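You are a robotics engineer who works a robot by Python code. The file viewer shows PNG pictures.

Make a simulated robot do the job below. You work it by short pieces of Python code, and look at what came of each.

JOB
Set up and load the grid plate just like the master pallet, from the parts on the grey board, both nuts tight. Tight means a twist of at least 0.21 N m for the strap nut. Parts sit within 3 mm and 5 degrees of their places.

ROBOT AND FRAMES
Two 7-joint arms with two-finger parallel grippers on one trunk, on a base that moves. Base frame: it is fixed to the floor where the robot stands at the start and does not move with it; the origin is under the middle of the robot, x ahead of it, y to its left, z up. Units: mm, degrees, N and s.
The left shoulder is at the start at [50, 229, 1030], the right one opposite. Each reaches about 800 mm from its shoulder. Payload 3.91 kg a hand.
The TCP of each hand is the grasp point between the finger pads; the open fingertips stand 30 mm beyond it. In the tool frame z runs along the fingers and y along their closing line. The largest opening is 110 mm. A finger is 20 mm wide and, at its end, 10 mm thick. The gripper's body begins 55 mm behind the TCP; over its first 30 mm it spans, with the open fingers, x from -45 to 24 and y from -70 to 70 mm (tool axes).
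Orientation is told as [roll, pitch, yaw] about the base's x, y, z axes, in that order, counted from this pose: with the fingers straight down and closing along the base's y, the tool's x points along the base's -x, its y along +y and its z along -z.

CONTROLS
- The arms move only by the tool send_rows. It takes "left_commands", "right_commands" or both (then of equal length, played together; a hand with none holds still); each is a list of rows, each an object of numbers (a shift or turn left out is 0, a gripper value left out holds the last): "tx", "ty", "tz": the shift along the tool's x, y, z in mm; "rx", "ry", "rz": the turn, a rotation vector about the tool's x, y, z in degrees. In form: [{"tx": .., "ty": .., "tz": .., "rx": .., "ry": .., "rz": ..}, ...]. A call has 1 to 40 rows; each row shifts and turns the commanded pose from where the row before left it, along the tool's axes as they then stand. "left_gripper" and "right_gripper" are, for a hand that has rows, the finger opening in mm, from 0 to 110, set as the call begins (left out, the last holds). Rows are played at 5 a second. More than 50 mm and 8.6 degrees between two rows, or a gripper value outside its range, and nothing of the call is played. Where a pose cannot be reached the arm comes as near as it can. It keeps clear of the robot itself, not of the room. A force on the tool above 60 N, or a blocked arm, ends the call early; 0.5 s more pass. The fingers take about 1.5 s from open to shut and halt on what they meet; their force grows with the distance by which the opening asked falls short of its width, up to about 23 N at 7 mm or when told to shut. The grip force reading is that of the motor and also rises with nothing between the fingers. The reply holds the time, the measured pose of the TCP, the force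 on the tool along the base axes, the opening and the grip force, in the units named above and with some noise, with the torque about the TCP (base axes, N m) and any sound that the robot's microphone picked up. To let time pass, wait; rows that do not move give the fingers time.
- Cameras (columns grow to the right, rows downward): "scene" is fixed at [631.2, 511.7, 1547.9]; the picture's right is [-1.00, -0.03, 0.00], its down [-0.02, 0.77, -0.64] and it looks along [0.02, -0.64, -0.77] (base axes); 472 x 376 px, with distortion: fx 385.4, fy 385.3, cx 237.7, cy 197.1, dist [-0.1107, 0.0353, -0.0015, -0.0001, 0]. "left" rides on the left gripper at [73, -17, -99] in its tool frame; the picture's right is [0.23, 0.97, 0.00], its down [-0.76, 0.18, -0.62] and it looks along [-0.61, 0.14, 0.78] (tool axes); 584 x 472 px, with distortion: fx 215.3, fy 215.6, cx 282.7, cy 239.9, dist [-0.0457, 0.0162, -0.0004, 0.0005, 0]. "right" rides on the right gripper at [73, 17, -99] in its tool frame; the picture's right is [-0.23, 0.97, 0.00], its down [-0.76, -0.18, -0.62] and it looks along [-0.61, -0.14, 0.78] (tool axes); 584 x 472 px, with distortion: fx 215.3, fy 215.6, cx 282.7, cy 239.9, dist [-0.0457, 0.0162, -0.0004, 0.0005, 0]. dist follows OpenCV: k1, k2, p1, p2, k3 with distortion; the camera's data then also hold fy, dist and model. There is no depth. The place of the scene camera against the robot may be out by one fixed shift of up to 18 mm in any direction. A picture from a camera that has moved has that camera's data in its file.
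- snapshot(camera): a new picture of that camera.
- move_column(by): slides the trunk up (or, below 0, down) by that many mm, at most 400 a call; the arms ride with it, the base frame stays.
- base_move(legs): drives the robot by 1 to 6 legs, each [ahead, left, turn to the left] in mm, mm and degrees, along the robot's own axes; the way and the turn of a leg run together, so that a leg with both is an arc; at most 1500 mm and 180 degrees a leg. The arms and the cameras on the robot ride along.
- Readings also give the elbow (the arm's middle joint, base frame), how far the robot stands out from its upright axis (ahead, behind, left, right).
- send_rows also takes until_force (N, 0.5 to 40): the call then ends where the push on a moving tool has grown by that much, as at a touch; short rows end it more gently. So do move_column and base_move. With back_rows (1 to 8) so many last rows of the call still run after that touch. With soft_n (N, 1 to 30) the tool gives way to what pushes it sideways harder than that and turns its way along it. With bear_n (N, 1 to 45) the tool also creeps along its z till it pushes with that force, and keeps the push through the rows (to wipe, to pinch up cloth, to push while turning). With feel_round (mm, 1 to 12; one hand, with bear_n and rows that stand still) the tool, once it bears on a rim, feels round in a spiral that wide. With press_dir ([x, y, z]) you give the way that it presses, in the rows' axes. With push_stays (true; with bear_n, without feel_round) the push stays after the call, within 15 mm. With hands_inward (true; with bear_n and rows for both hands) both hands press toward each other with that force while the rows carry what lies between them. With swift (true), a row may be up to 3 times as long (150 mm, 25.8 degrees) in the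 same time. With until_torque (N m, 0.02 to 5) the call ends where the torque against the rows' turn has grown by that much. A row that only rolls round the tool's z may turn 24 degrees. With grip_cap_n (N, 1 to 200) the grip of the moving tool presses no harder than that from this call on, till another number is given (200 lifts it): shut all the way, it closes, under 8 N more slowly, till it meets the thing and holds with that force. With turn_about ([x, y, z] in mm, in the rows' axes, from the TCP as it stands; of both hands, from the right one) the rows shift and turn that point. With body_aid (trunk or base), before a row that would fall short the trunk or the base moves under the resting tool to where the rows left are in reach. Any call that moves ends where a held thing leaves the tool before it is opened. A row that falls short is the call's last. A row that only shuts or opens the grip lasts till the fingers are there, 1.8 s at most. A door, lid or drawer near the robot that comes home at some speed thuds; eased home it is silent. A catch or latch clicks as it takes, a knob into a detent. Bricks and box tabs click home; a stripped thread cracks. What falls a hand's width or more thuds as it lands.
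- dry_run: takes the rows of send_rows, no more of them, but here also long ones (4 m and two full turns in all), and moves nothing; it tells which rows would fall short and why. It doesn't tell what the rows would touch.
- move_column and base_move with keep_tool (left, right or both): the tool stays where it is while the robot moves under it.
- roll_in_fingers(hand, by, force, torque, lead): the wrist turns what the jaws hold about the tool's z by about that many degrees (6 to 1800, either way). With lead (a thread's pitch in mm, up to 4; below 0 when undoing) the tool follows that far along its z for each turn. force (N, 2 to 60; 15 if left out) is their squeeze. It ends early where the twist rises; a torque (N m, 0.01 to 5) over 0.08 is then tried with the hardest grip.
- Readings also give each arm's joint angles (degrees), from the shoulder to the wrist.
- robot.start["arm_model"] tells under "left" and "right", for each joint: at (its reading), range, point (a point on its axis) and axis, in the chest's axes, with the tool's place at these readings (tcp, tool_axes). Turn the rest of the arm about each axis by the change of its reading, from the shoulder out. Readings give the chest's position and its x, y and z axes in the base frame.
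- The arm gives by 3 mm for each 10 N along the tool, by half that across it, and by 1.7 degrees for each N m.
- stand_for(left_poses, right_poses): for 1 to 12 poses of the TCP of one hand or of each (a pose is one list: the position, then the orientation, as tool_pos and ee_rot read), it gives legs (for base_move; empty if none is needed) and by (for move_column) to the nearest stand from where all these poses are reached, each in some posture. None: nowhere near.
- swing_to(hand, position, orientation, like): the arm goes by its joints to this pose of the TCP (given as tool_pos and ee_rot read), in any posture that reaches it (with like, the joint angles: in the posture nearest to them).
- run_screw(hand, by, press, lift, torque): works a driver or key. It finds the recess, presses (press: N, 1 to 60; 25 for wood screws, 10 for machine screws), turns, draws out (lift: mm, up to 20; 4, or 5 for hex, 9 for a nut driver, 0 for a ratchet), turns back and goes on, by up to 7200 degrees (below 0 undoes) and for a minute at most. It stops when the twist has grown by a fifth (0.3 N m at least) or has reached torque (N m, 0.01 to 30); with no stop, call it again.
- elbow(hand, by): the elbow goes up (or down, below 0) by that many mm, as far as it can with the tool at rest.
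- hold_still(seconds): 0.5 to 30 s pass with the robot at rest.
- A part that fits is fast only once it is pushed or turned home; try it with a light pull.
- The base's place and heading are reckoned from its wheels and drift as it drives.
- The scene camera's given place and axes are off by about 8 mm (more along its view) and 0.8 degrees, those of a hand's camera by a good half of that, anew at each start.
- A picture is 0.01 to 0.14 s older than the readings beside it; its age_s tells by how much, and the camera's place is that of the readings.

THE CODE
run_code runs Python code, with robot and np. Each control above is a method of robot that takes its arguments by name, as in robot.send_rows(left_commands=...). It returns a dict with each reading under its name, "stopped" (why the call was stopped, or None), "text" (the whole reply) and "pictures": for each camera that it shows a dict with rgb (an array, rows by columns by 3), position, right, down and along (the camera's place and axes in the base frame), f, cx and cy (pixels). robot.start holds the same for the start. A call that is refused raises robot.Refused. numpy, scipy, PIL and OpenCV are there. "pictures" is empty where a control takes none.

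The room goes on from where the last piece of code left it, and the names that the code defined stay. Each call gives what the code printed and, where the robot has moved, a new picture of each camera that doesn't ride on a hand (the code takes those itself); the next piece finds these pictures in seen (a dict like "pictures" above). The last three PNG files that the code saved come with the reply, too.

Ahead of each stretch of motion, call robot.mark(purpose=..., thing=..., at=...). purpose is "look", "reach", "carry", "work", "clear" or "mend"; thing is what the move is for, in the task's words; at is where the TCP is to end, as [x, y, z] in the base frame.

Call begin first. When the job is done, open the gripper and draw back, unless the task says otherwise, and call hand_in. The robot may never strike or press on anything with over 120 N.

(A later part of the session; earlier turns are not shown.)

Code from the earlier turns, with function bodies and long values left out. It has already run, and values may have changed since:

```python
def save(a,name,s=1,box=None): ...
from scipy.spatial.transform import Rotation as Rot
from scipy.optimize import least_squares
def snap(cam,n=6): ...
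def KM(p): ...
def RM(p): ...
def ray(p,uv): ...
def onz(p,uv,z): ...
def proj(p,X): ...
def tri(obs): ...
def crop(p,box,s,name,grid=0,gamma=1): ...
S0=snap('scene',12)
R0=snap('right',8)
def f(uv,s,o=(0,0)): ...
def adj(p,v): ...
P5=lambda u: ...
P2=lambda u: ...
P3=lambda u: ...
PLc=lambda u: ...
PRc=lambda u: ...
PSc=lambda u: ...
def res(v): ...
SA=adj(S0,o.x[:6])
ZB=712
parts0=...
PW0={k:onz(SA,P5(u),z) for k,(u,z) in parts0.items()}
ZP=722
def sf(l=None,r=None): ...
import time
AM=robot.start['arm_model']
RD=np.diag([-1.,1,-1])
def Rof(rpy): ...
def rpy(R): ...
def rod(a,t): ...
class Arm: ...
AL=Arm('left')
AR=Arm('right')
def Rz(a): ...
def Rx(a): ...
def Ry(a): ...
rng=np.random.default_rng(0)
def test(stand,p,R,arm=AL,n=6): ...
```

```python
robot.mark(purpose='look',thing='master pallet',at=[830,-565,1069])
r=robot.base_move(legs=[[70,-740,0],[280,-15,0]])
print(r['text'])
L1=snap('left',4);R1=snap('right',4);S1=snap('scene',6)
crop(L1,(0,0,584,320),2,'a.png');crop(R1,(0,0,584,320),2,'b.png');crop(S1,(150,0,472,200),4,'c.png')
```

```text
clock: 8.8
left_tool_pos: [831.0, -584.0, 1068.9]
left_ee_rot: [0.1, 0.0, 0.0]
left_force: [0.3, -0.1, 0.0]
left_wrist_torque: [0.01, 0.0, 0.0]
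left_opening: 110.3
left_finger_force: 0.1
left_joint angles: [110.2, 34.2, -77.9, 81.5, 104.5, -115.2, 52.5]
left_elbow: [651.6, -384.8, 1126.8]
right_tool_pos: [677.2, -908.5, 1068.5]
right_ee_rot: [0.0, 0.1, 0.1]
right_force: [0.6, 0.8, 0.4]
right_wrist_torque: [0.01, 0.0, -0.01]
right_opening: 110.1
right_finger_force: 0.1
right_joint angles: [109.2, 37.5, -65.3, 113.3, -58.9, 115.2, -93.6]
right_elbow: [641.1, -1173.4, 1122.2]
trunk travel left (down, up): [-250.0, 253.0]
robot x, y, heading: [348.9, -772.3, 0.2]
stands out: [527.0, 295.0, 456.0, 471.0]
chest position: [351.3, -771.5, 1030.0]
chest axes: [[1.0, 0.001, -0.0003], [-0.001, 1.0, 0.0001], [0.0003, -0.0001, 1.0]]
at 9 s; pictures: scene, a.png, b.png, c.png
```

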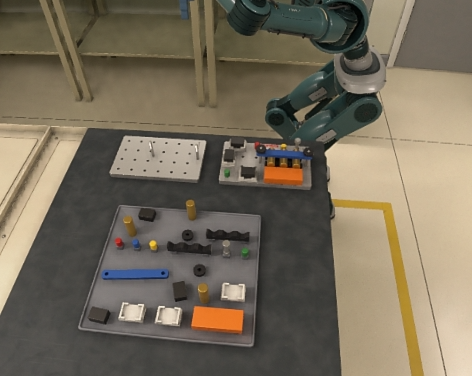

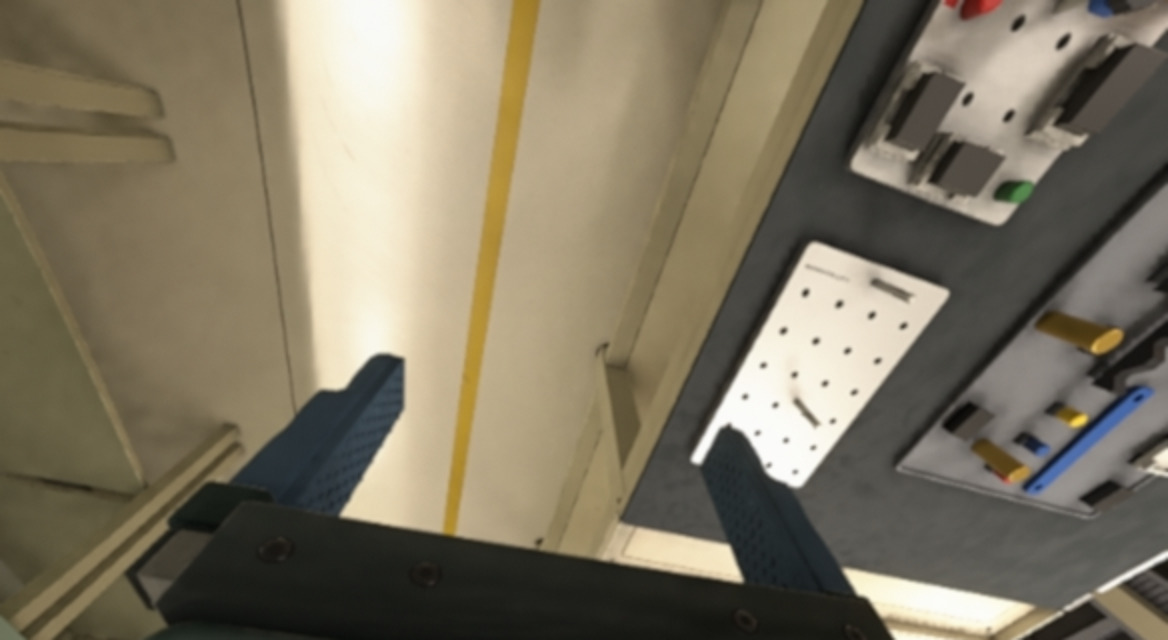

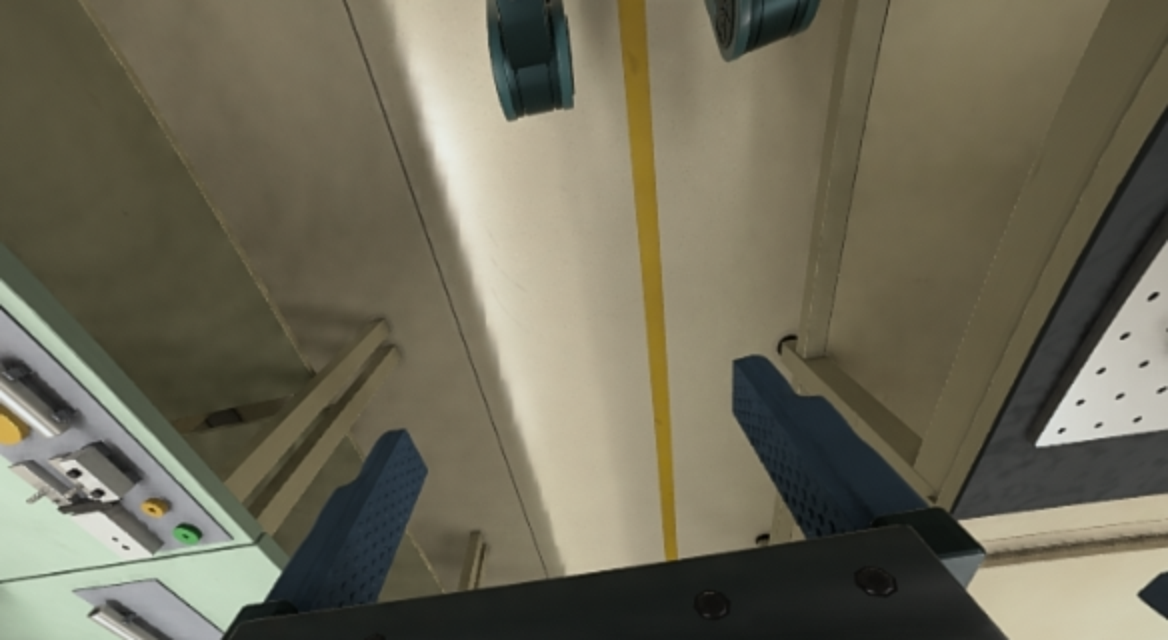

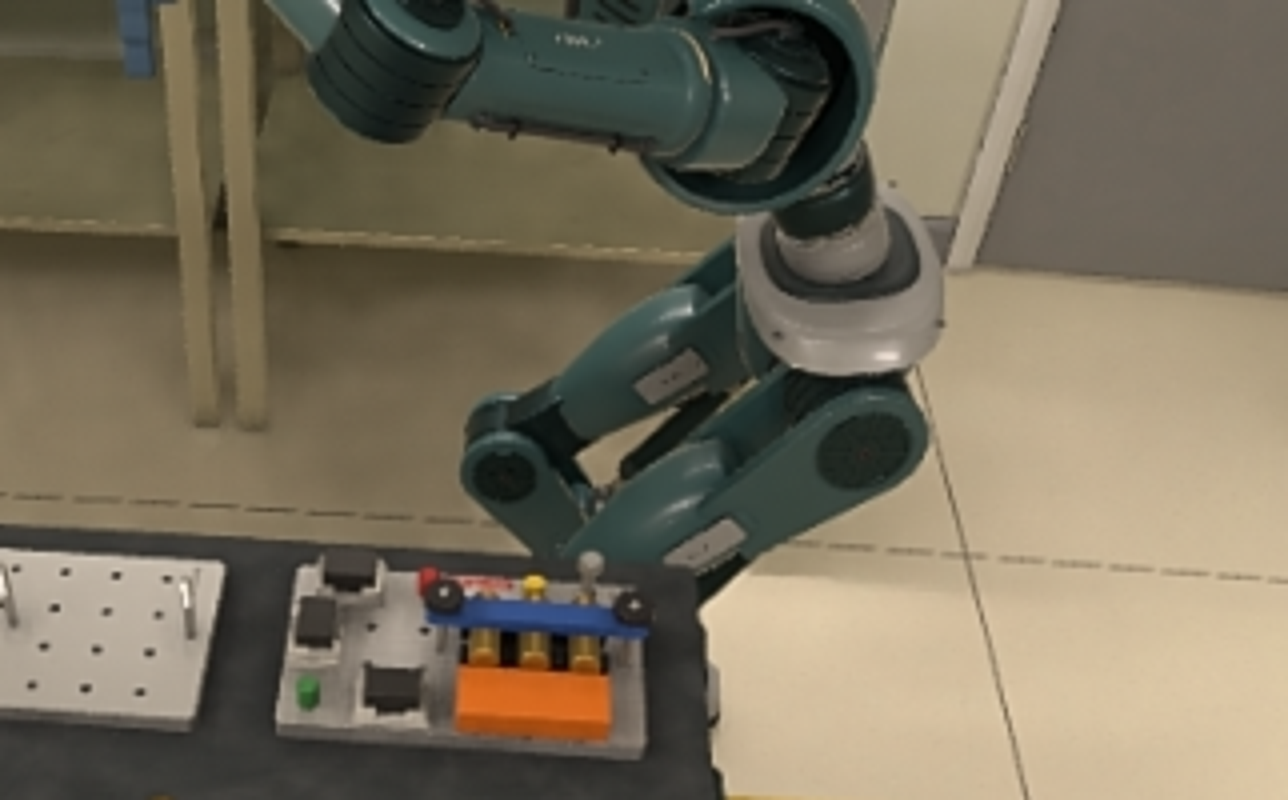

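```python
from scipy.spatial.transform import Slerp
from scipy.interpolate import CubicSpline
ST={'r':r}
def rd(): return ST['r']
def pose(h,r=None):
    r=r or rd(); return np.array(r[h+'_tool_pos'],float),Rof(r[h+'_ee_rot'])
def path(p0,R0,wps,v=42,w=7.5,blend=40,acc=20,nmin=1):
    # wps: list of (p,R); corners are rounded; returns absolute poses, one a row
    P=[np.array(p0,float)]+[np.array(p,float) for p,_ in wps]; Rs=[R0]+[R for _,R in wps]
    L=[max(np.linalg.norm(P[i+1]-P[i]),np.degrees(Rot.from_matrix(Rs[i].T@Rs[i+1]).magnitude())*v/w,1e-3) for i in range(len(P)-1)]
    s=np.r_[0,np.cumsum(L)]; sl=Slerp(s,Rot.from_matrix(Rs)); P=np.array(P)
    def lin(u): return np.array([np.interp(u,s,P[:,k]) for k in range(3)]),sl(np.clip(u,0,s[-1]))
    def at(u):
        for i in range(1,len(s)-1):
            b=min(blend,L[i-1]*.5,L[i]*.5)
            if abs(u-s[i])<b:
                t=(u-s[i]+b)/(2*b); (pa,Ra),(pb,Rb),(pc,Rc)=lin(s[i]-b),lin(s[i]),lin(s[i]+b)
                ra=(Rb.inv()*Ra).as_rotvec();rc=(Rb.inv()*Rc).as_rotvec()
                return (1-t)**2*pa+2*t*(1-t)*pb+t*t*pc,(Rb*Rot.from_rotvec((1-t)**2*ra+t*t*rc)).as_matrix()
        p,R=lin(u); return p,R.as_matrix()
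    n=nmin
    while True:
        st=np.array([min(v,acc*(i+1),acc*(n-i)*.8) for i in range(n)],float)
        if st.sum()>=s[-1]: break
        n+=1
    us=np.cumsum(st)/st.sum()*s[-1]
    return [at(u) for u in us]
def torows(p,R,ps):
    rows=[]
    for q,Q in ps:
        t=R.T@(q-p); rv=np.degrees(Rot.from_matrix(R.T@Q).as_rotvec())
        rows.append(dict(zip(('tx','ty','tz','rx','ry','rz'),[round(float(x),3) for x in (*t,*rv)]))); p,R=q,Q
    return rows
def show(h,r=None):
    r=r or rd()
    print('t',r['clock'],'pos',r[h+'_tool_pos'],'rot',r[h+'_ee_rot'],'F',r[h+'_force'],'T',r[h+'_wrist_torque'],'open',r[h+'_opening'],'grip',r[h+'_finger_force'],'\n  q',r[h+'_joint angles'],'elb',r[h+'_elbow'],'chest',r['chest position'],'stop',r['stopped'])
    ex=[l for l in r['text'].split('\n') if not l.startswith(('clock','left_','right_','trunk travel','robot x','stands out','chest '))]
    if ex: print('  NOTE',ex)
def send(h,rows,grip=None,quiet=False,**kw):
    a={h+'_commands':rows}
    if grip is not None: a[h+'_gripper']=grip
    r=robot.send_rows(**a,**kw); ST['r']=r
    if not quiet: show(h)
    return r
def go(h,wps,grip=None,dry=False,still=0,v=42,w=7.5,blend=40,acc=20,nmin=1,**kw):
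    p,R=pose(h); rows=torows(p,R,path(p,R,wps,v,w,blend,acc,nmin))+[{}]*still
    if dry:
        print(len(rows),robot.dry_run(**{h+'_commands':rows})['text']); return
    return send(h,rows,grip,**kw)
go('left',[([680,-370,960],Rof([0,0,60])),([595,-270,850],Rof([0,0,90]))],dry=True)
for yy in (150,200,230): print(yy,onz(SA,(150+868/4,452/4),0)*0+[ (lambda d: SA['position']+d*(-772+yy-SA['position'][1])/d[1]-[349,-772,0])(ray(SA,(150+u/4,v/4))) for u,v in ((868,452),(840,370))])
print([ (lambda d: SA['position']+d*(-772-SA['position'][1])/d[1]-[349,-772,0])(ray(SA,(150+u/4,v/4))) for u,v in ((738,250),(942,270),(835,250))])
print([ (lambda d: SA['position']+d*(-772-110-SA['position'][1])/d[1]-[349,-772,0])(ray(SA,(150+u/4,v/4))) for u,v in ((505,475),(462,470))])
for u in ((0,283),(262,537),(185,535)): print(ray(R1,P2(u)))
print(R1['position'],onz(R1,P2((385,325)),0),onz(R1,P2((787,343)),0),onz(R1,P2((765,540)),0),onz(R1,P2((950,518)),705),onz(L1,P2((620,522)),705))
```

```text
14 every row is in reach
150 [[-146.4  150.   640.7]
 [ -98.9  150.   730.1]]
200 [[-127.4  200.   680.1]
 [ -82.1  200.   765.6]]
230 [[-116.1  230.   703.7]
 [ -71.9  230.   786.9]]
[array([-23. ,   0. , 753.7]), array([-219.8,    0. ,  741.9]), array([-113.6,    0. ,  757.9])]
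[array([ 165.2, -110. ,  384.1]), array([ 215.3, -110. ,  389.6])]
[-0.  -0.8 -0.6]
[ 0.4 -0.7 -0.6]
[ 0.4 -0.8 -0.5]
[ 602.7 -890.7 1167.9] [  871.3 -1456.8     0. ] [1170.7 -386.     0. ] [1978.2 -403.1    0. ] [1165.5 -420.9  705. ] [1177.5 -421.2  705. ]
at 9 s; pictures: scene
```

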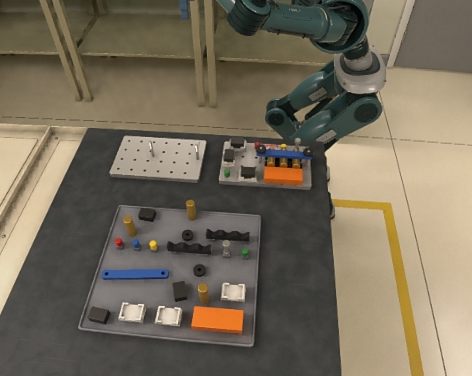

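```python
crop(L1,(250,200,584,340),4,'a.png');crop(R1,(350,140,584,340),5,'b.png');crop(S0,(0,100,130,330),5,'c.png')
```

```text
at 9 s; pictures: a.png, b.png, c.png
```

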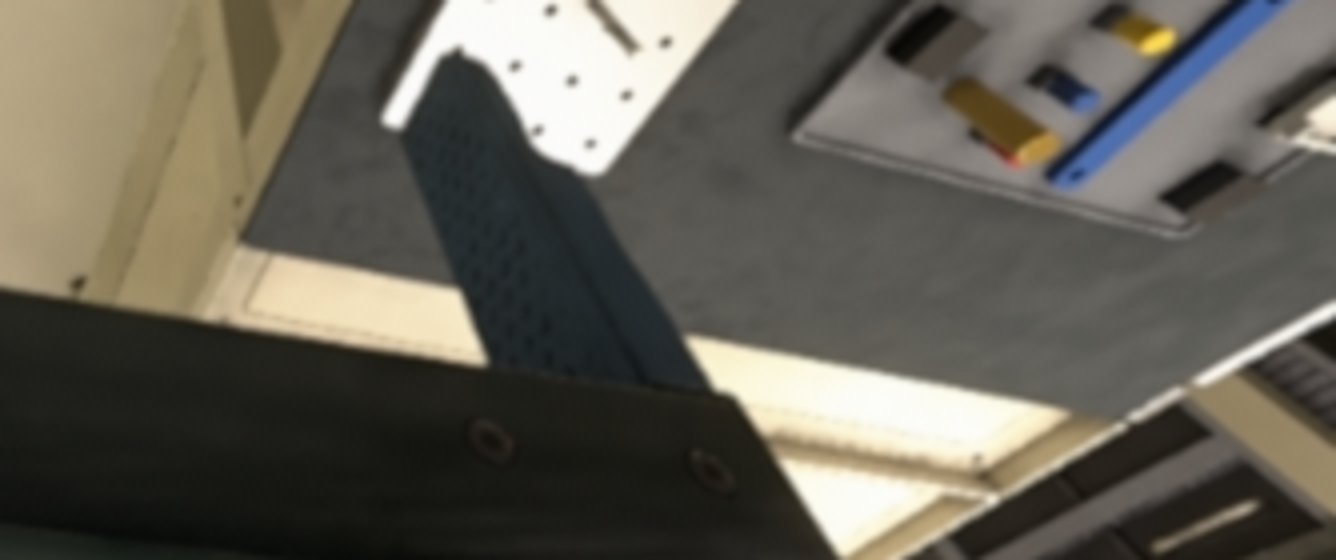

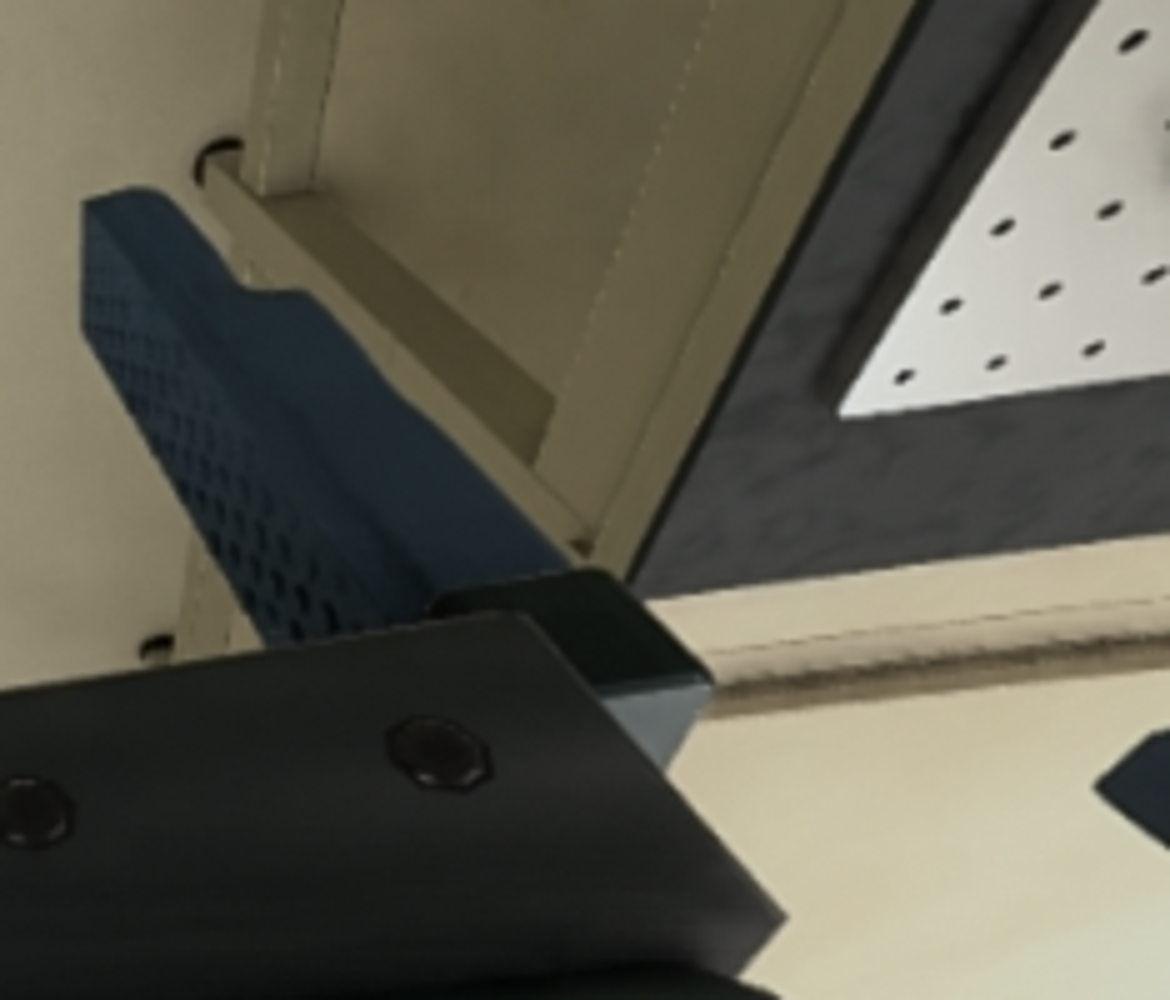

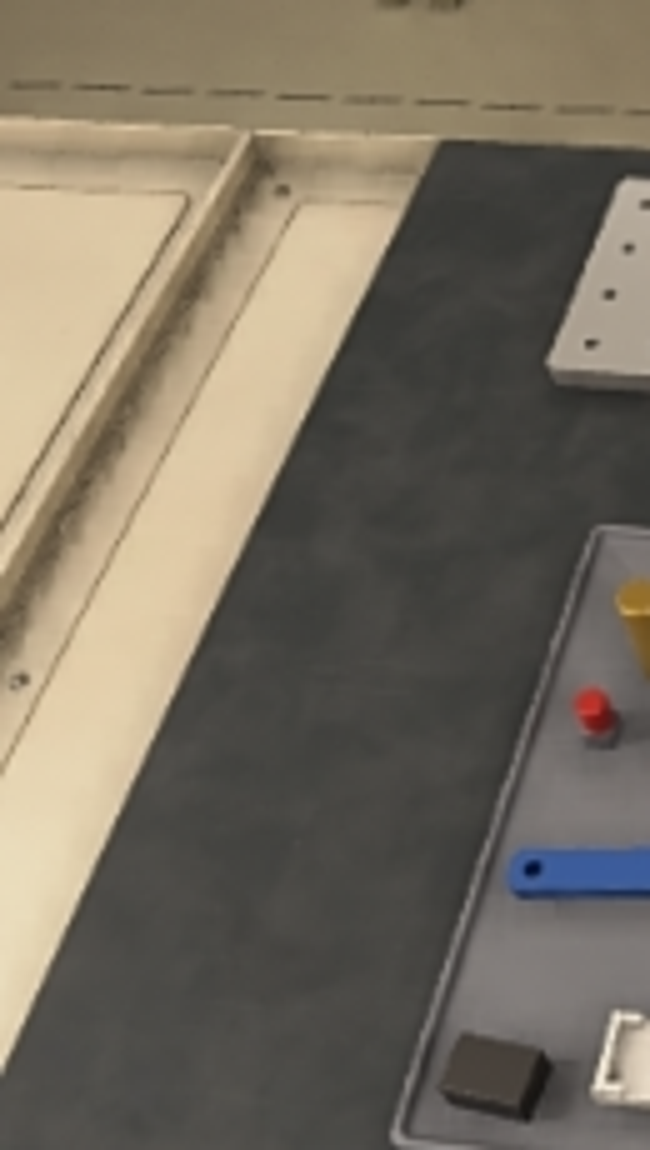

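```python
robot.mark(purpose='look',thing='master pallet',at=[595,-270,850])
go('left',[([690,-370,960],Rof([0,0,58])),([595,-270,850],Rof([0,0,90]))],still=2)
L2=snap('left',10); L2['r']=rd()
crop(L2,(100,0,480,290),4,'a.png',gamma=.85)
print(tri([(SA,P3((1150,815))),(dict(SA,position=SA['position']-[351.1,-772.9,0]),(150+505/4,475/4))]))
```

```text
t 12.2 pos [593.5, -271.3, 849.8] rot [-0.2, -0.1, 90.0] F [0.5, -0.2, 0.4] T [-0.01, -0.03, -0.02] open 110.3 grip 0.1 
  q [97.4, 114.0, -92.3, 122.1, 89.7, -95.3, 98.1] elb [292.2, -251.0, 1010.5] chest [352.1, -770.4, 1026.3] stop None
  NOTE ["left joints allow a turn about the tool's z of: [270.0, -70.0]"]
(array([ 165.1, -108.9,  382.2]), [array([ 0.6, -0.4]), array([-0.5,  0.3])])
at 12 s; pictures: scene, a.png
```

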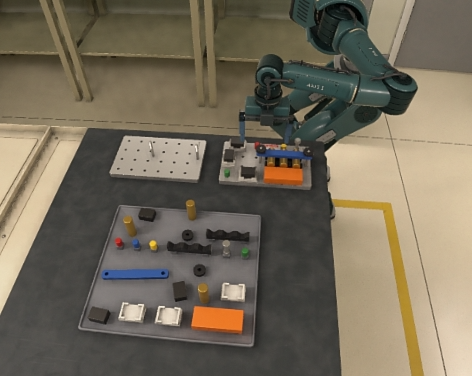

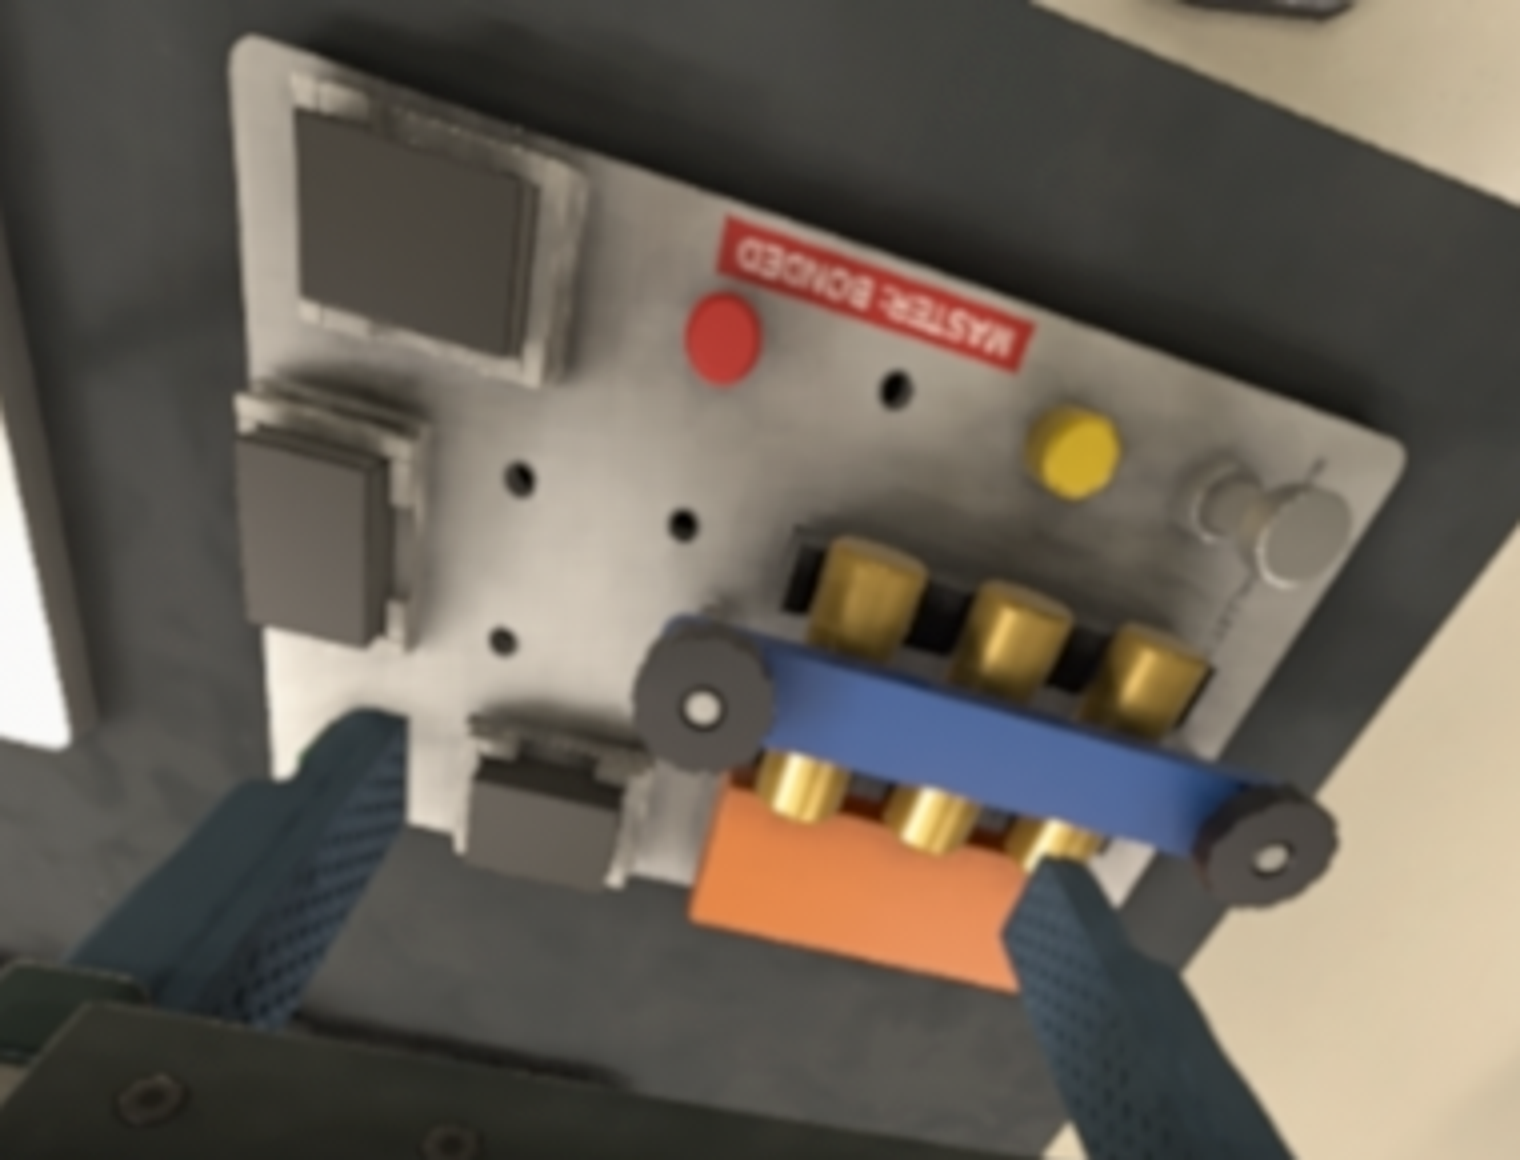

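```python
print('left knee cap',onz(SA,P3((1200,1080)),382),onz(SA,P3((1185,1075)),382))
print('R knee',onz(R0,P2((487,60)),382),onz(R0,P2((573,60)),382),onz(R0,P2((716,30)),382),onz(R0,P2((815,10)),382))
S2=snap('scene',8)
crop(S0,(350,200,472,376),7,'a.png',gamma=.7);crop(S1,(250,30,400,180),8,'b.png',gamma=.7)
crop(L2,(0,0,584,300),2,'c.png',gamma=.8)
```

```text
left knee cap [169.1 187.9 382. ] [183.4 183.1 382. ]
R knee [ 139.6 -203.   382. ] [166.  -91.1 382. ] [180.6  95.6 382. ] [191.7 218.  382. ]
at 12 s; pictures: a.png, b.png, c.png
```

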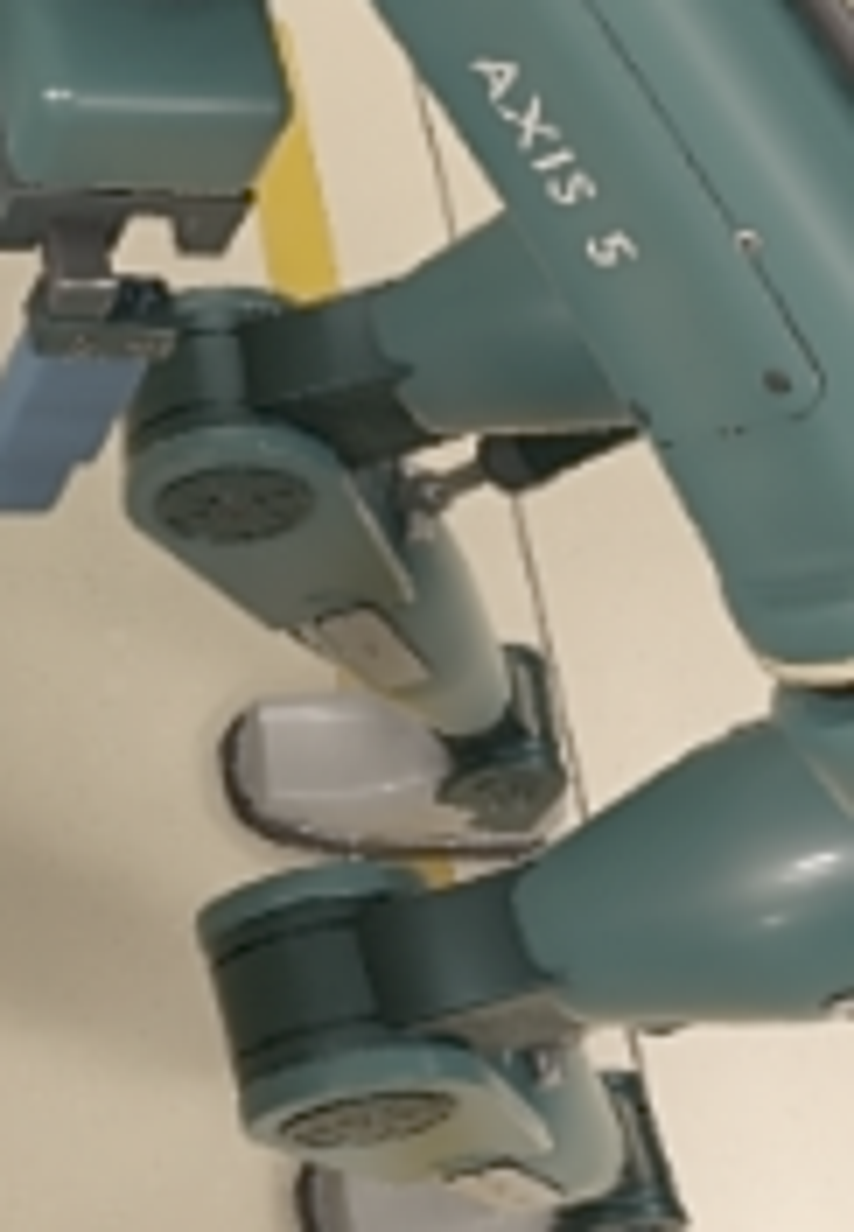

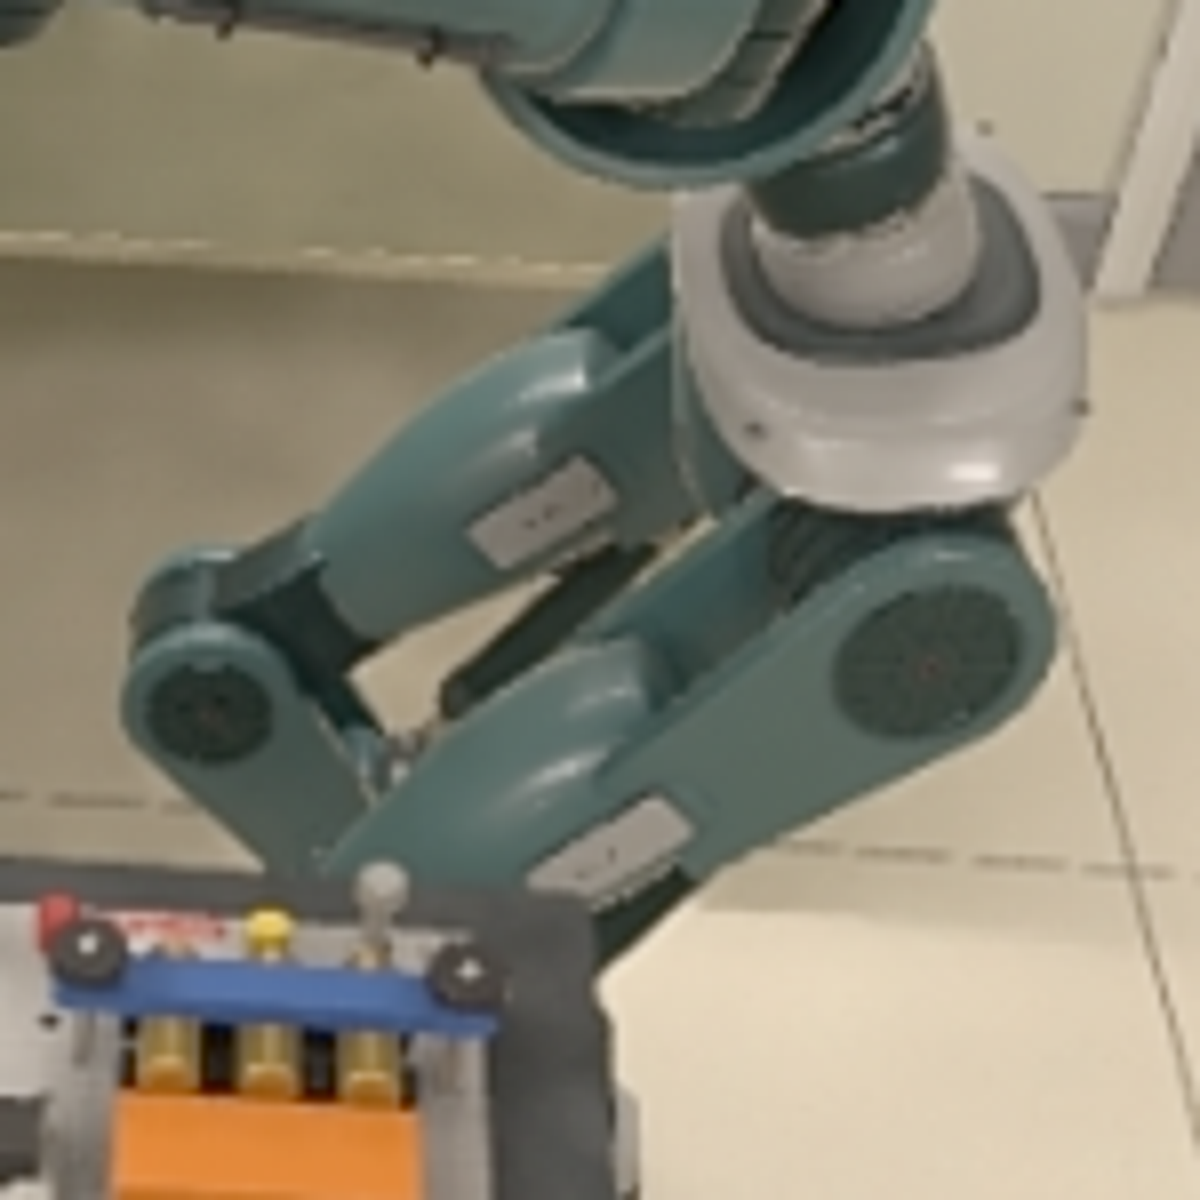

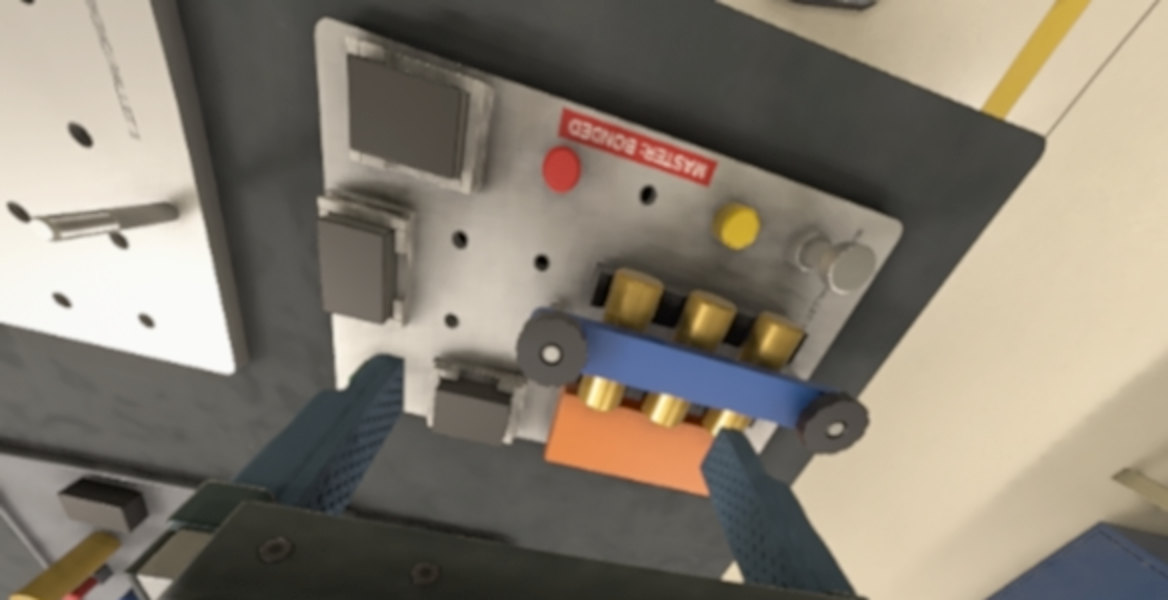

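```python
def RT(yaw,tilt=0):
    # tilt>0: fingers lean toward the camera's side, camera rides on top
    return Rof([0,0,yaw])@Ry(tilt)
print(RT(180,25)[:,2],RT(180,25)[:,0])
def tcp_for(g,R,d=20): return np.array(g,float)-d*R[:,2]
tg={'nest1':([993,-350,732],RT(178,28)),'nest2':([1015,-292,732],RT(178,28)),'nest3':([958,-229,732],RT(178,28)),'green':([1018,-232,735],RT(178,28)),
'red':([933,-347,735],RT(178,20)),'nut1':([924,-287,775],RT(180,0)),'nut2':([788,-280,775],RT(180,0)),'V':([855,-300,735],RT(178,0)),'or':([857,-225,735],RT(178,0)),
'orS':([693,208,728],RT(178,0)),'blkC':([957,209,722],RT(170,30)),'nestB':([883,200,725],RT(178,28)),'nestA':([661,140,725],RT(268,28)),'greenS':([639,39,735],RT(178,28)),
'cylPl':([894,-285,748],RT(88,45)),'cylPl2':([894,-285,748],RT(268,45)),'cylB1':([933,-22,750],RT(180,-45)),'cylB2':([933,-22,750],RT(88,-45)),'cylB3':([933,-22,750],RT(268,-45)),'cylC':([728,152,750],RT(88,-45)),'cylC3':([728,152,750],RT(268,-45))}
qflip=np.array([80,80,-90,40,110,-80,0.])
for st in [(150,-170,87,1030),(150,-130,78,1030)]:
    sh=np.array(st[:2])+(Rz(st[2])@[50,-229,0])[:2]; print(st,sh)
    for k,(g,R) in tg.items():
        p=tcp_for(g,R); Rb=Rz(st[2]); pc=Rb.T@(p-[st[0],st[1],st[3]])
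        q,e=AR.ik(pc,Rb.T@R,qflip,it=100); w=p-190*R[:,2]
        print(' %7s'%k,round(np.linalg.norm(w-[*sh,st[3]])),q,round(e,1),Rb@AR.fk(q)[2][3]+[st[0],st[1],st[3]])
print('blue thing',onz(L2,P2((1100,523)),0),onz(L2,P2((1120,470)),0))
```

```text
[ 0.4 -0.  -0.9] [ 0.9 -0.   0.4]
(150, -170, 87, 1030) [ 381.3 -132.1]
   nest1 567 [  96.9  135.1 -111.3   53.2   90.   -45.9 -169. ] 4.6 [ 602.2 -348.1  998. ]
   nest2 569 [  91.8  126.  -117.    50.5   98.6  -42.5 -164.9] 0.1 [ 633.3 -313.  1015.6]
   nest3 500 [  78.4  131.  -113.7   77.8   83.8  -37.9 -135.1] 0.1 [ 617.2 -331.8 1060.3]
   green 558 [  85.9  121.3 -116.4   55.9   96.2  -41.  -152.8] 0.2 [ 647.4 -292.3 1031.7]
     red 534 [  88.3  141.1 -111.2   65.8   95.7  -50.9 -165.9] 0.1 [ 578.1 -372.4 1029.5]
    nut1 566 [  94.9  128.7  -98.    52.3   90.   -84.7 -169. ] 1.1 [ 625.9 -322.6 1012.1]
    nut2 435 [  47.5  143.9 -111.8   96.7  131.   -45.3 -164.9] 0.0 [ 569.2 -323.6 1186.5]
       V 510 [  84.2  140.5 -109.    74.5  100.9  -69.5 -159.8] 0.0 [ 580.7 -369.6 1046.4]
      or 492 [  81.2  134.5 -107.6   80.3  100.8  -67.7 -148.3] 0.0 [ 604.9 -346.1 1055.3]
     orS 470 [ 77.8  81.2 -92.6  86.9  88.9 -75.2 -85.1] 0.0 [ 687.6  -82.6 1014.9]
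    blkC 607 [  76.    58.6 -105.5   21.6   84.   -59.7 -110.5] 0.1 [644.5  25.7 981.9]
   nestB 538 [  82.3   76.9 -104.5   64.2   68.3  -64.9  -93.1] 0.0 [ 683.   -60.3 1013.1]
   nestA 347 [ 155.8  143.2 -138.6  118.2   53.6  -85.8  168.5] 0.0 [ 573.  -226.9  804.7]
  greenS 260 [ 68.5 101.8 -98.5 137.1  48.6 -85.6 -46.7] 0.0 [ 686.2 -190.  1043.4]
   cylPl 535 [  67.3  111.9 -113.7   65.4   83.2  -83.5  -45.1] 0.1 [ 670.3 -241.6 1060.7]
  cylPl2 605 [ 100.7  128.3 -131.    23.7  160.2  -88.7   64.5] 0.1 [ 624.6 -319.5  983.7]
   cylB1 721 [  48.3   77.1  -34.4    6.    83.6 -112.  -166.4] 85.6 [684.3 -77.1 989.1]
   cylB2 563 [ 103.2  117.  -120.5   53.2  144.6  -59.   -85.6] 0.0 [ 658.6 -266.6  991.6]
   cylB3 628 [  79.    65.8 -144.    18.2  115.   -93.   126. ] 22.5 [665.8 -14.6 987.9]
    cylC 390 [  77.1  113.4 -107.6  108.2  100.3  -16.2  -18.4] 0.1 [ 667.5 -251.5 1047.7]
   cylC3 573 [  84.6   57.6 -112.6   48.3   96.8 -112.   167. ] 0.0 [ 642.3   34.6 1005.3]
(150, -130, 78, 1030) [ 384.4 -128.7]
   nest1 566 [  97.9  127.  -113.    54.    90.   -45.8 -169. ] 4.7 [ 602.4 -347.8  998.7]
   nest2 567 [  88.7  117.1 -118.    51.5  102.2  -40.6 -165.2] 0.1 [ 636.  -310.7 1023.5]
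   nest3 498 [  76.6  123.2 -110.5   78.5   82.9  -38.3 -135.1] 0.1 [ 616.8 -332.8 1058.9]
   green 555 [  81.7  112.8 -114.1   57.    97.8  -39.8 -152.7] 0.2 [ 649.3 -290.8 1036.9]
     red 532 [  86.9  132.6 -111.2   66.4   96.8  -50.  -166.2] 0.1 [ 579.2 -370.6 1033.3]
    nut1 564 [  95.9  120.6  -99.4   53.2   90.   -84.7 -169. ] 0.9 [ 626.1 -322.9 1012.2]
    nut2 433 [  76.3  144.  -100.6   97.2   99.2  -70.3 -151.5] 0.1 [ 529.6 -398.1 1083. ]
       V 508 [  81.9  132.  -108.    75.1  102.1  -68.4 -160.2] 0.0 [ 582.  -367.4 1051.3]
      or 490 [  78.6  126.3 -105.3   81.   101.3  -67.1 -148.5] 0.0 [ 605.6 -344.9 1058.1]
     orS 466 [ 78.9  73.1 -92.6  88.2  87.1 -76.7 -84.5] 0.0 [ 691.   -84.3 1008. ]
    blkC 602 [  79.3   52.7 -106.9   27.4   80.   -60.5 -107.2] 0.3 [655.6  16.3 986.5]
   nestB 534 [  83.4   69.1 -104.6   66.    66.6  -66.   -92.6] 0.2 [ 687.3  -63.  1010.2]
   nestA 343 [ 155.3  138.9 -144.   120.8   58.6  -81.8  169. ] 19.5 [ 575.7 -250.9  818. ]
  greenS 256 [ 69.7  94.1 -98.2 138.   47.1 -88.3 -48.4] 0.1 [ 687.5 -196.6 1028.2]
   cylPl 532 [  68.7  105.8 -107.9   66.6   77.   -87.3  -45.4] 0.1 [ 667.9 -254.3 1048.3]
  cylPl2 604 [ 102.4  120.1 -134.2   24.8  160.9  -88.4   64.2] 0.1 [ 625.2 -319.9  985.7]
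   cylB1 717 [  70.2   69.1  -67.7    5.    94.8 -112.  -166.2] 89.3 [686.8 -67.4 994. ]
   cylB2 561 [  95.   106.6 -122.9   54.5  156.5  -56.3  -90.5] 0.0 [ 664.9 -261.  1012.8]
   cylB3 624 [  75.7   60.3 -112.5   19.    85.4  -98.4  127.5] 12.5 [672.6 -23.8 980.8]
    cylC 386 [  74.8  105.7 -103.9  109.1   97.7  -17.3  -16.9] 0.0 [ 668.1 -254.6 1042.4]
   cylC3 568 [  85.9   49.8 -113.6   50.6   96.8 -112.   168.4] 0.0 [ 648.5   33.  1006.6]
blue thing [-1251.5   182.1     0. ] [-1092.7     2.1     0. ]
at 12 s; pictures: none, as the robot has not moved
```

```python
robot.mark(purpose='clear',thing='master pallet',at=[800,-570,1020])
go('left',[([640,-320,930],Rof([0,0,70])),([800,-570,1020],Rof([0,0,15]))],blend=60)
L3=snap('left',4)
def leg(dx,dy,th):
    t=np.radians(th)
    if abs(t)<1e-6: return [dx,dy,th]
    M=np.array([[np.sin(t),-(1-np.cos(t))],[1-np.cos(t),np.sin(t)]])/t
    a=np.linalg.solve(M,[dx,dy]); return [float(a[0]),float(a[1]),float(th)]
def legs_to(ws):
    x,y,h=rd()['robot x, y, heading']; out=[]
    for X,Y,H in ws:
        d=Rz(h).T@[X-x,Y-y,0]; out.append(leg(d[0],d[1],H-h)); x,y,h=X,Y,H
    return out
lg=legs_to([(45,-640,83),(70,-150,83)]); print(lg)
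robot.mark(purpose='reach',thing='parts on the grey board',at=[247,156,1069])
r=robot.base_move(legs=lg); ST['r']=r; print(r['text'])
R3=snap('right',6);L4=snap('left',4);S3=snap('scene',6)
crop(R3,(0,0,584,320),2,'a.png');crop(L4,(0,0,584,320),2,'b.png');crop(S3,(280,100,472,376),4,'c.png',gamma=.8)
```

```text
t 15.2 pos [802.6, -569.2, 1018.6] rot [0.0, 0.4, 15.0] F [0.2, 0.2, 0.2] T [0.0, 0.02, -0.02] open 110.3 grip 0.0 
  q [114.6, 42.8, -90.2, 94.9, 110.1, -104.8, 69.7] elb [618.9, -343.1, 1125.7] chest [352.1, -770.3, 1026.4] stop None
  NOTE ["left joints allow a turn about the tool's z of: [240.0, -110.0]"]
[[-158.97063686446307, 331.54822483410743, 83.0], [np.float64(489.39434788937643), np.float64(34.902324477489195), 0]]
clock: 21.8
left_tool_pos: [-72.0, 331.6, 1019.5]
left_ee_rot: [0.0, 0.3, 97.1]
left_force: [0.7, 1.0, 0.3]
left_wrist_torque: [0.0, 0.02, -0.01]
left_opening: 110.3
left_finger_force: 0.1
left_joint angles: [114.6, 42.9, -90.1, 95.0, 110.2, -104.8, 69.9]
left_elbow: [-322.1, 178.9, 1126.9]
right_tool_pos: [245.3, 160.3, 1069.4]
right_ee_rot: [-0.1, 0.0, 82.1]
right_force: [0.4, -0.1, -0.6]
right_wrist_torque: [0.01, 0.01, 0.04]
right_opening: 110.1
right_finger_force: 0.1
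right_joint angles: [110.0, 37.4, -65.7, 112.7, -58.4, 115.2, -93.9]
right_elbow: [503.0, 87.7, 1125.2]
trunk travel left (down, up): [-246.0, 257.0]
robot x, y, heading: [67.8, -140.5, 82.1]
stands out: [499.0, 295.0, 487.0, 471.0]
chest position: [65.3, -142.2, 1026.0]
chest axes: [[0.1373, 0.9905, -0.0002], [-0.9905, 0.1373, 0.0], [0.0, 0.0002, 1.0]]
cut short: leg 1
at 22 s; pictures: scene, a.png, b.png, c.png
```

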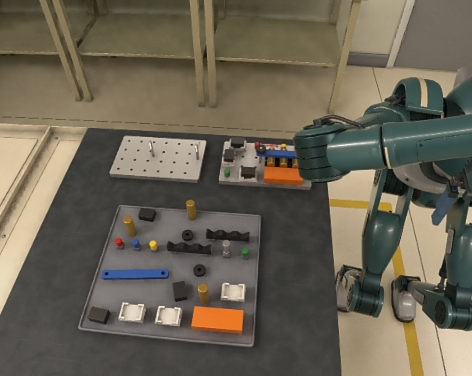

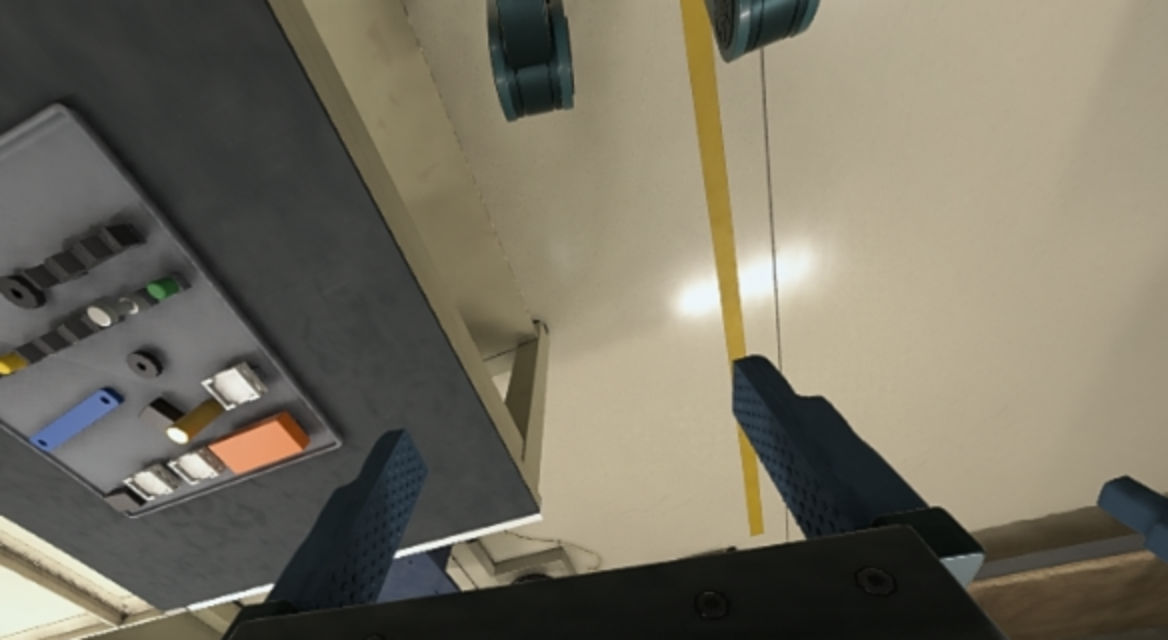

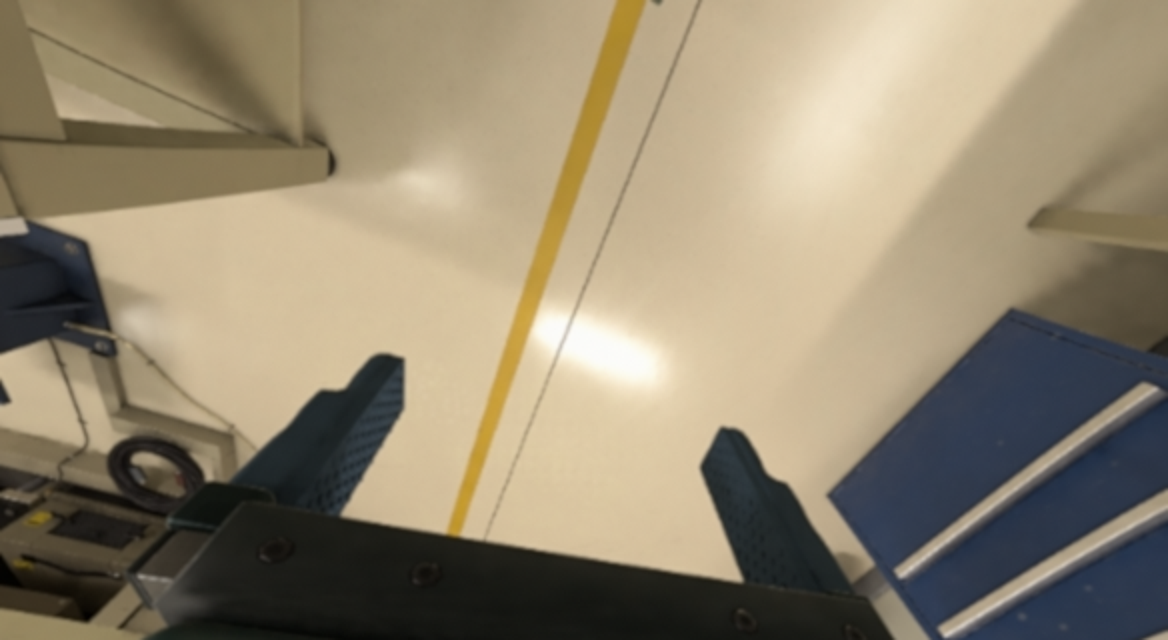

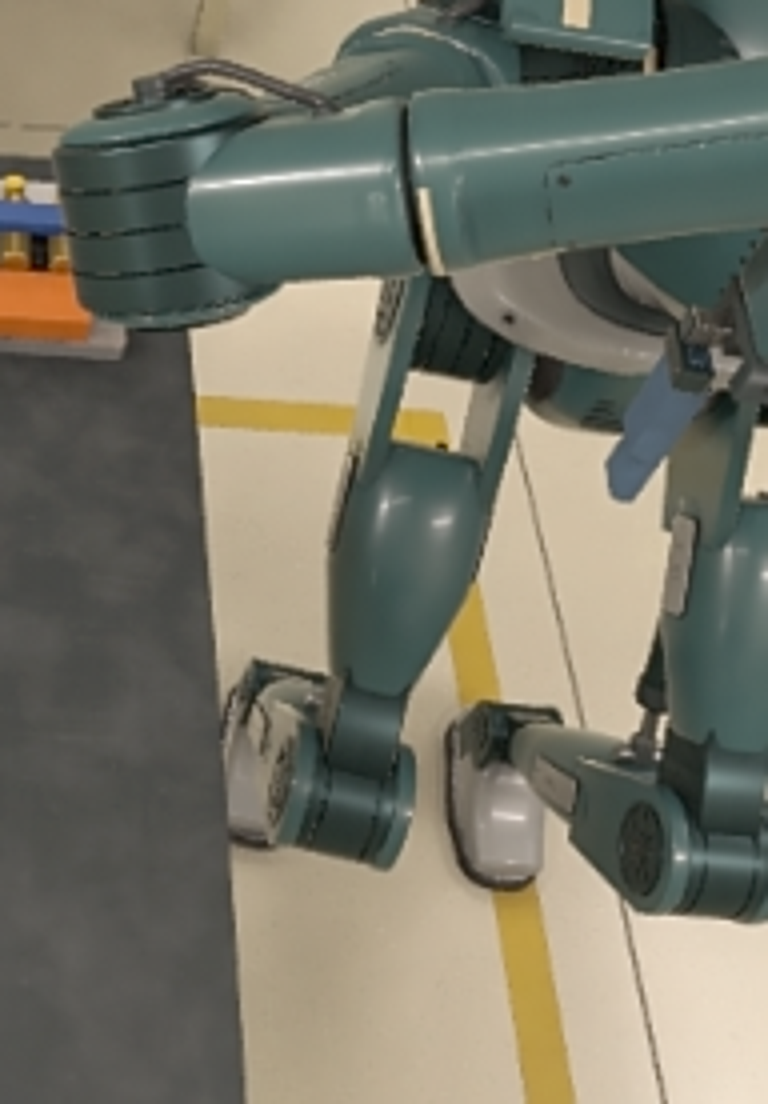

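```python
print(r['stopped'])
P4=lambda u:f(u,4,(280,100)); P8=lambda u:f(u,8,(250,30))
def bw(st,v): return Rz(st[2])@np.array(v,float)+[st[0],st[1],0]
def rs(v):
    x,y,z=v[:3]; st=(67.8+v[3],-140.5+v[4],82.1+v[5]); ky=v[6]
    return np.r_[proj(SA,bw((348.9,-772.3,.2),[x,y,z]))-P8((928,665)),proj(SA,bw(st,[x,-y,z-4]))-P4((388,312)),
      proj(SA,bw(st,[168,109,380]))-P4((640,848)),proj(SA,bw(st,[168,-ky,380]))-P4((283,785)),(ky-190)/10,v[3]/15,v[4]/15,v[5]/1]
o2=least_squares(rs,[-125,210,688,0,0,0,190]);print(o2.x,o2.fun)
for u in ((275,5),(400,255),(538,512)): print('edge',onz(R3,P2(u),705))
for u in ((190,335),(245,1100)): print('edge S',onz(SA,P4(u),705))
print('board',onz(R3,P2((58,102)),715),onz(R3,P2((342,443)),715),onz(R3,P2((130,517)),715))
for z in (100,150,200): print('shelf',z,onz(R3,P2((405,10)),z),onz(R3,P2((533,335)),z),onz(R0,P2((500,256)),z),onz(R0,P2((848,186)),z),onz(L4,P2((300,10)),z))
print('foot',onz(R3,P2((541,327)),0),onz(L4,P2((325,160)),0))
```

```text
None
[-134.5  159.   643.3   19.9   -9.2   -0.5  183.3] [-1.   1.1  0.6 -1.1  0.2 -0.5 -0.5  1.5 -0.7  1.3 -0.6 -0.5]
edge [391.1 -66.1 705. ]
edge [401.4 110.7 705. ]
edge [409.3 473.1 705. ]
edge S [ 407.8 -212.6  705. ]
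edge S [429.9 312.8 705. ]
board [589.6 -81.8 715. ] [591.6 266.7 715. ] [980.2 257.6 715. ]
shelf 100 [ 411.5 -184.9  100. ] [432.9 417.8 100. ] [ 415.8 -312.4  100. ] [449.9 438.9 100. ] [430.6 242.7 100. ]
shelf 150 [ 402.4 -172.1  150. ] [422.8 402.4 150. ] [ 408.1 -303.4  150. ] [440.6 412.7 150. ] [407.3 243.6 150. ]
shelf 200 [ 393.4 -159.3  200. ] [412.8 387.  200. ] [ 400.5 -294.4  200. ] [431.4 386.5 200. ] [384.  244.5 200. ]
foot [423.9 436.2   0. ] [430.3 454.5   0. ]
at 22 s; pictures: none, as the robot has not moved
```

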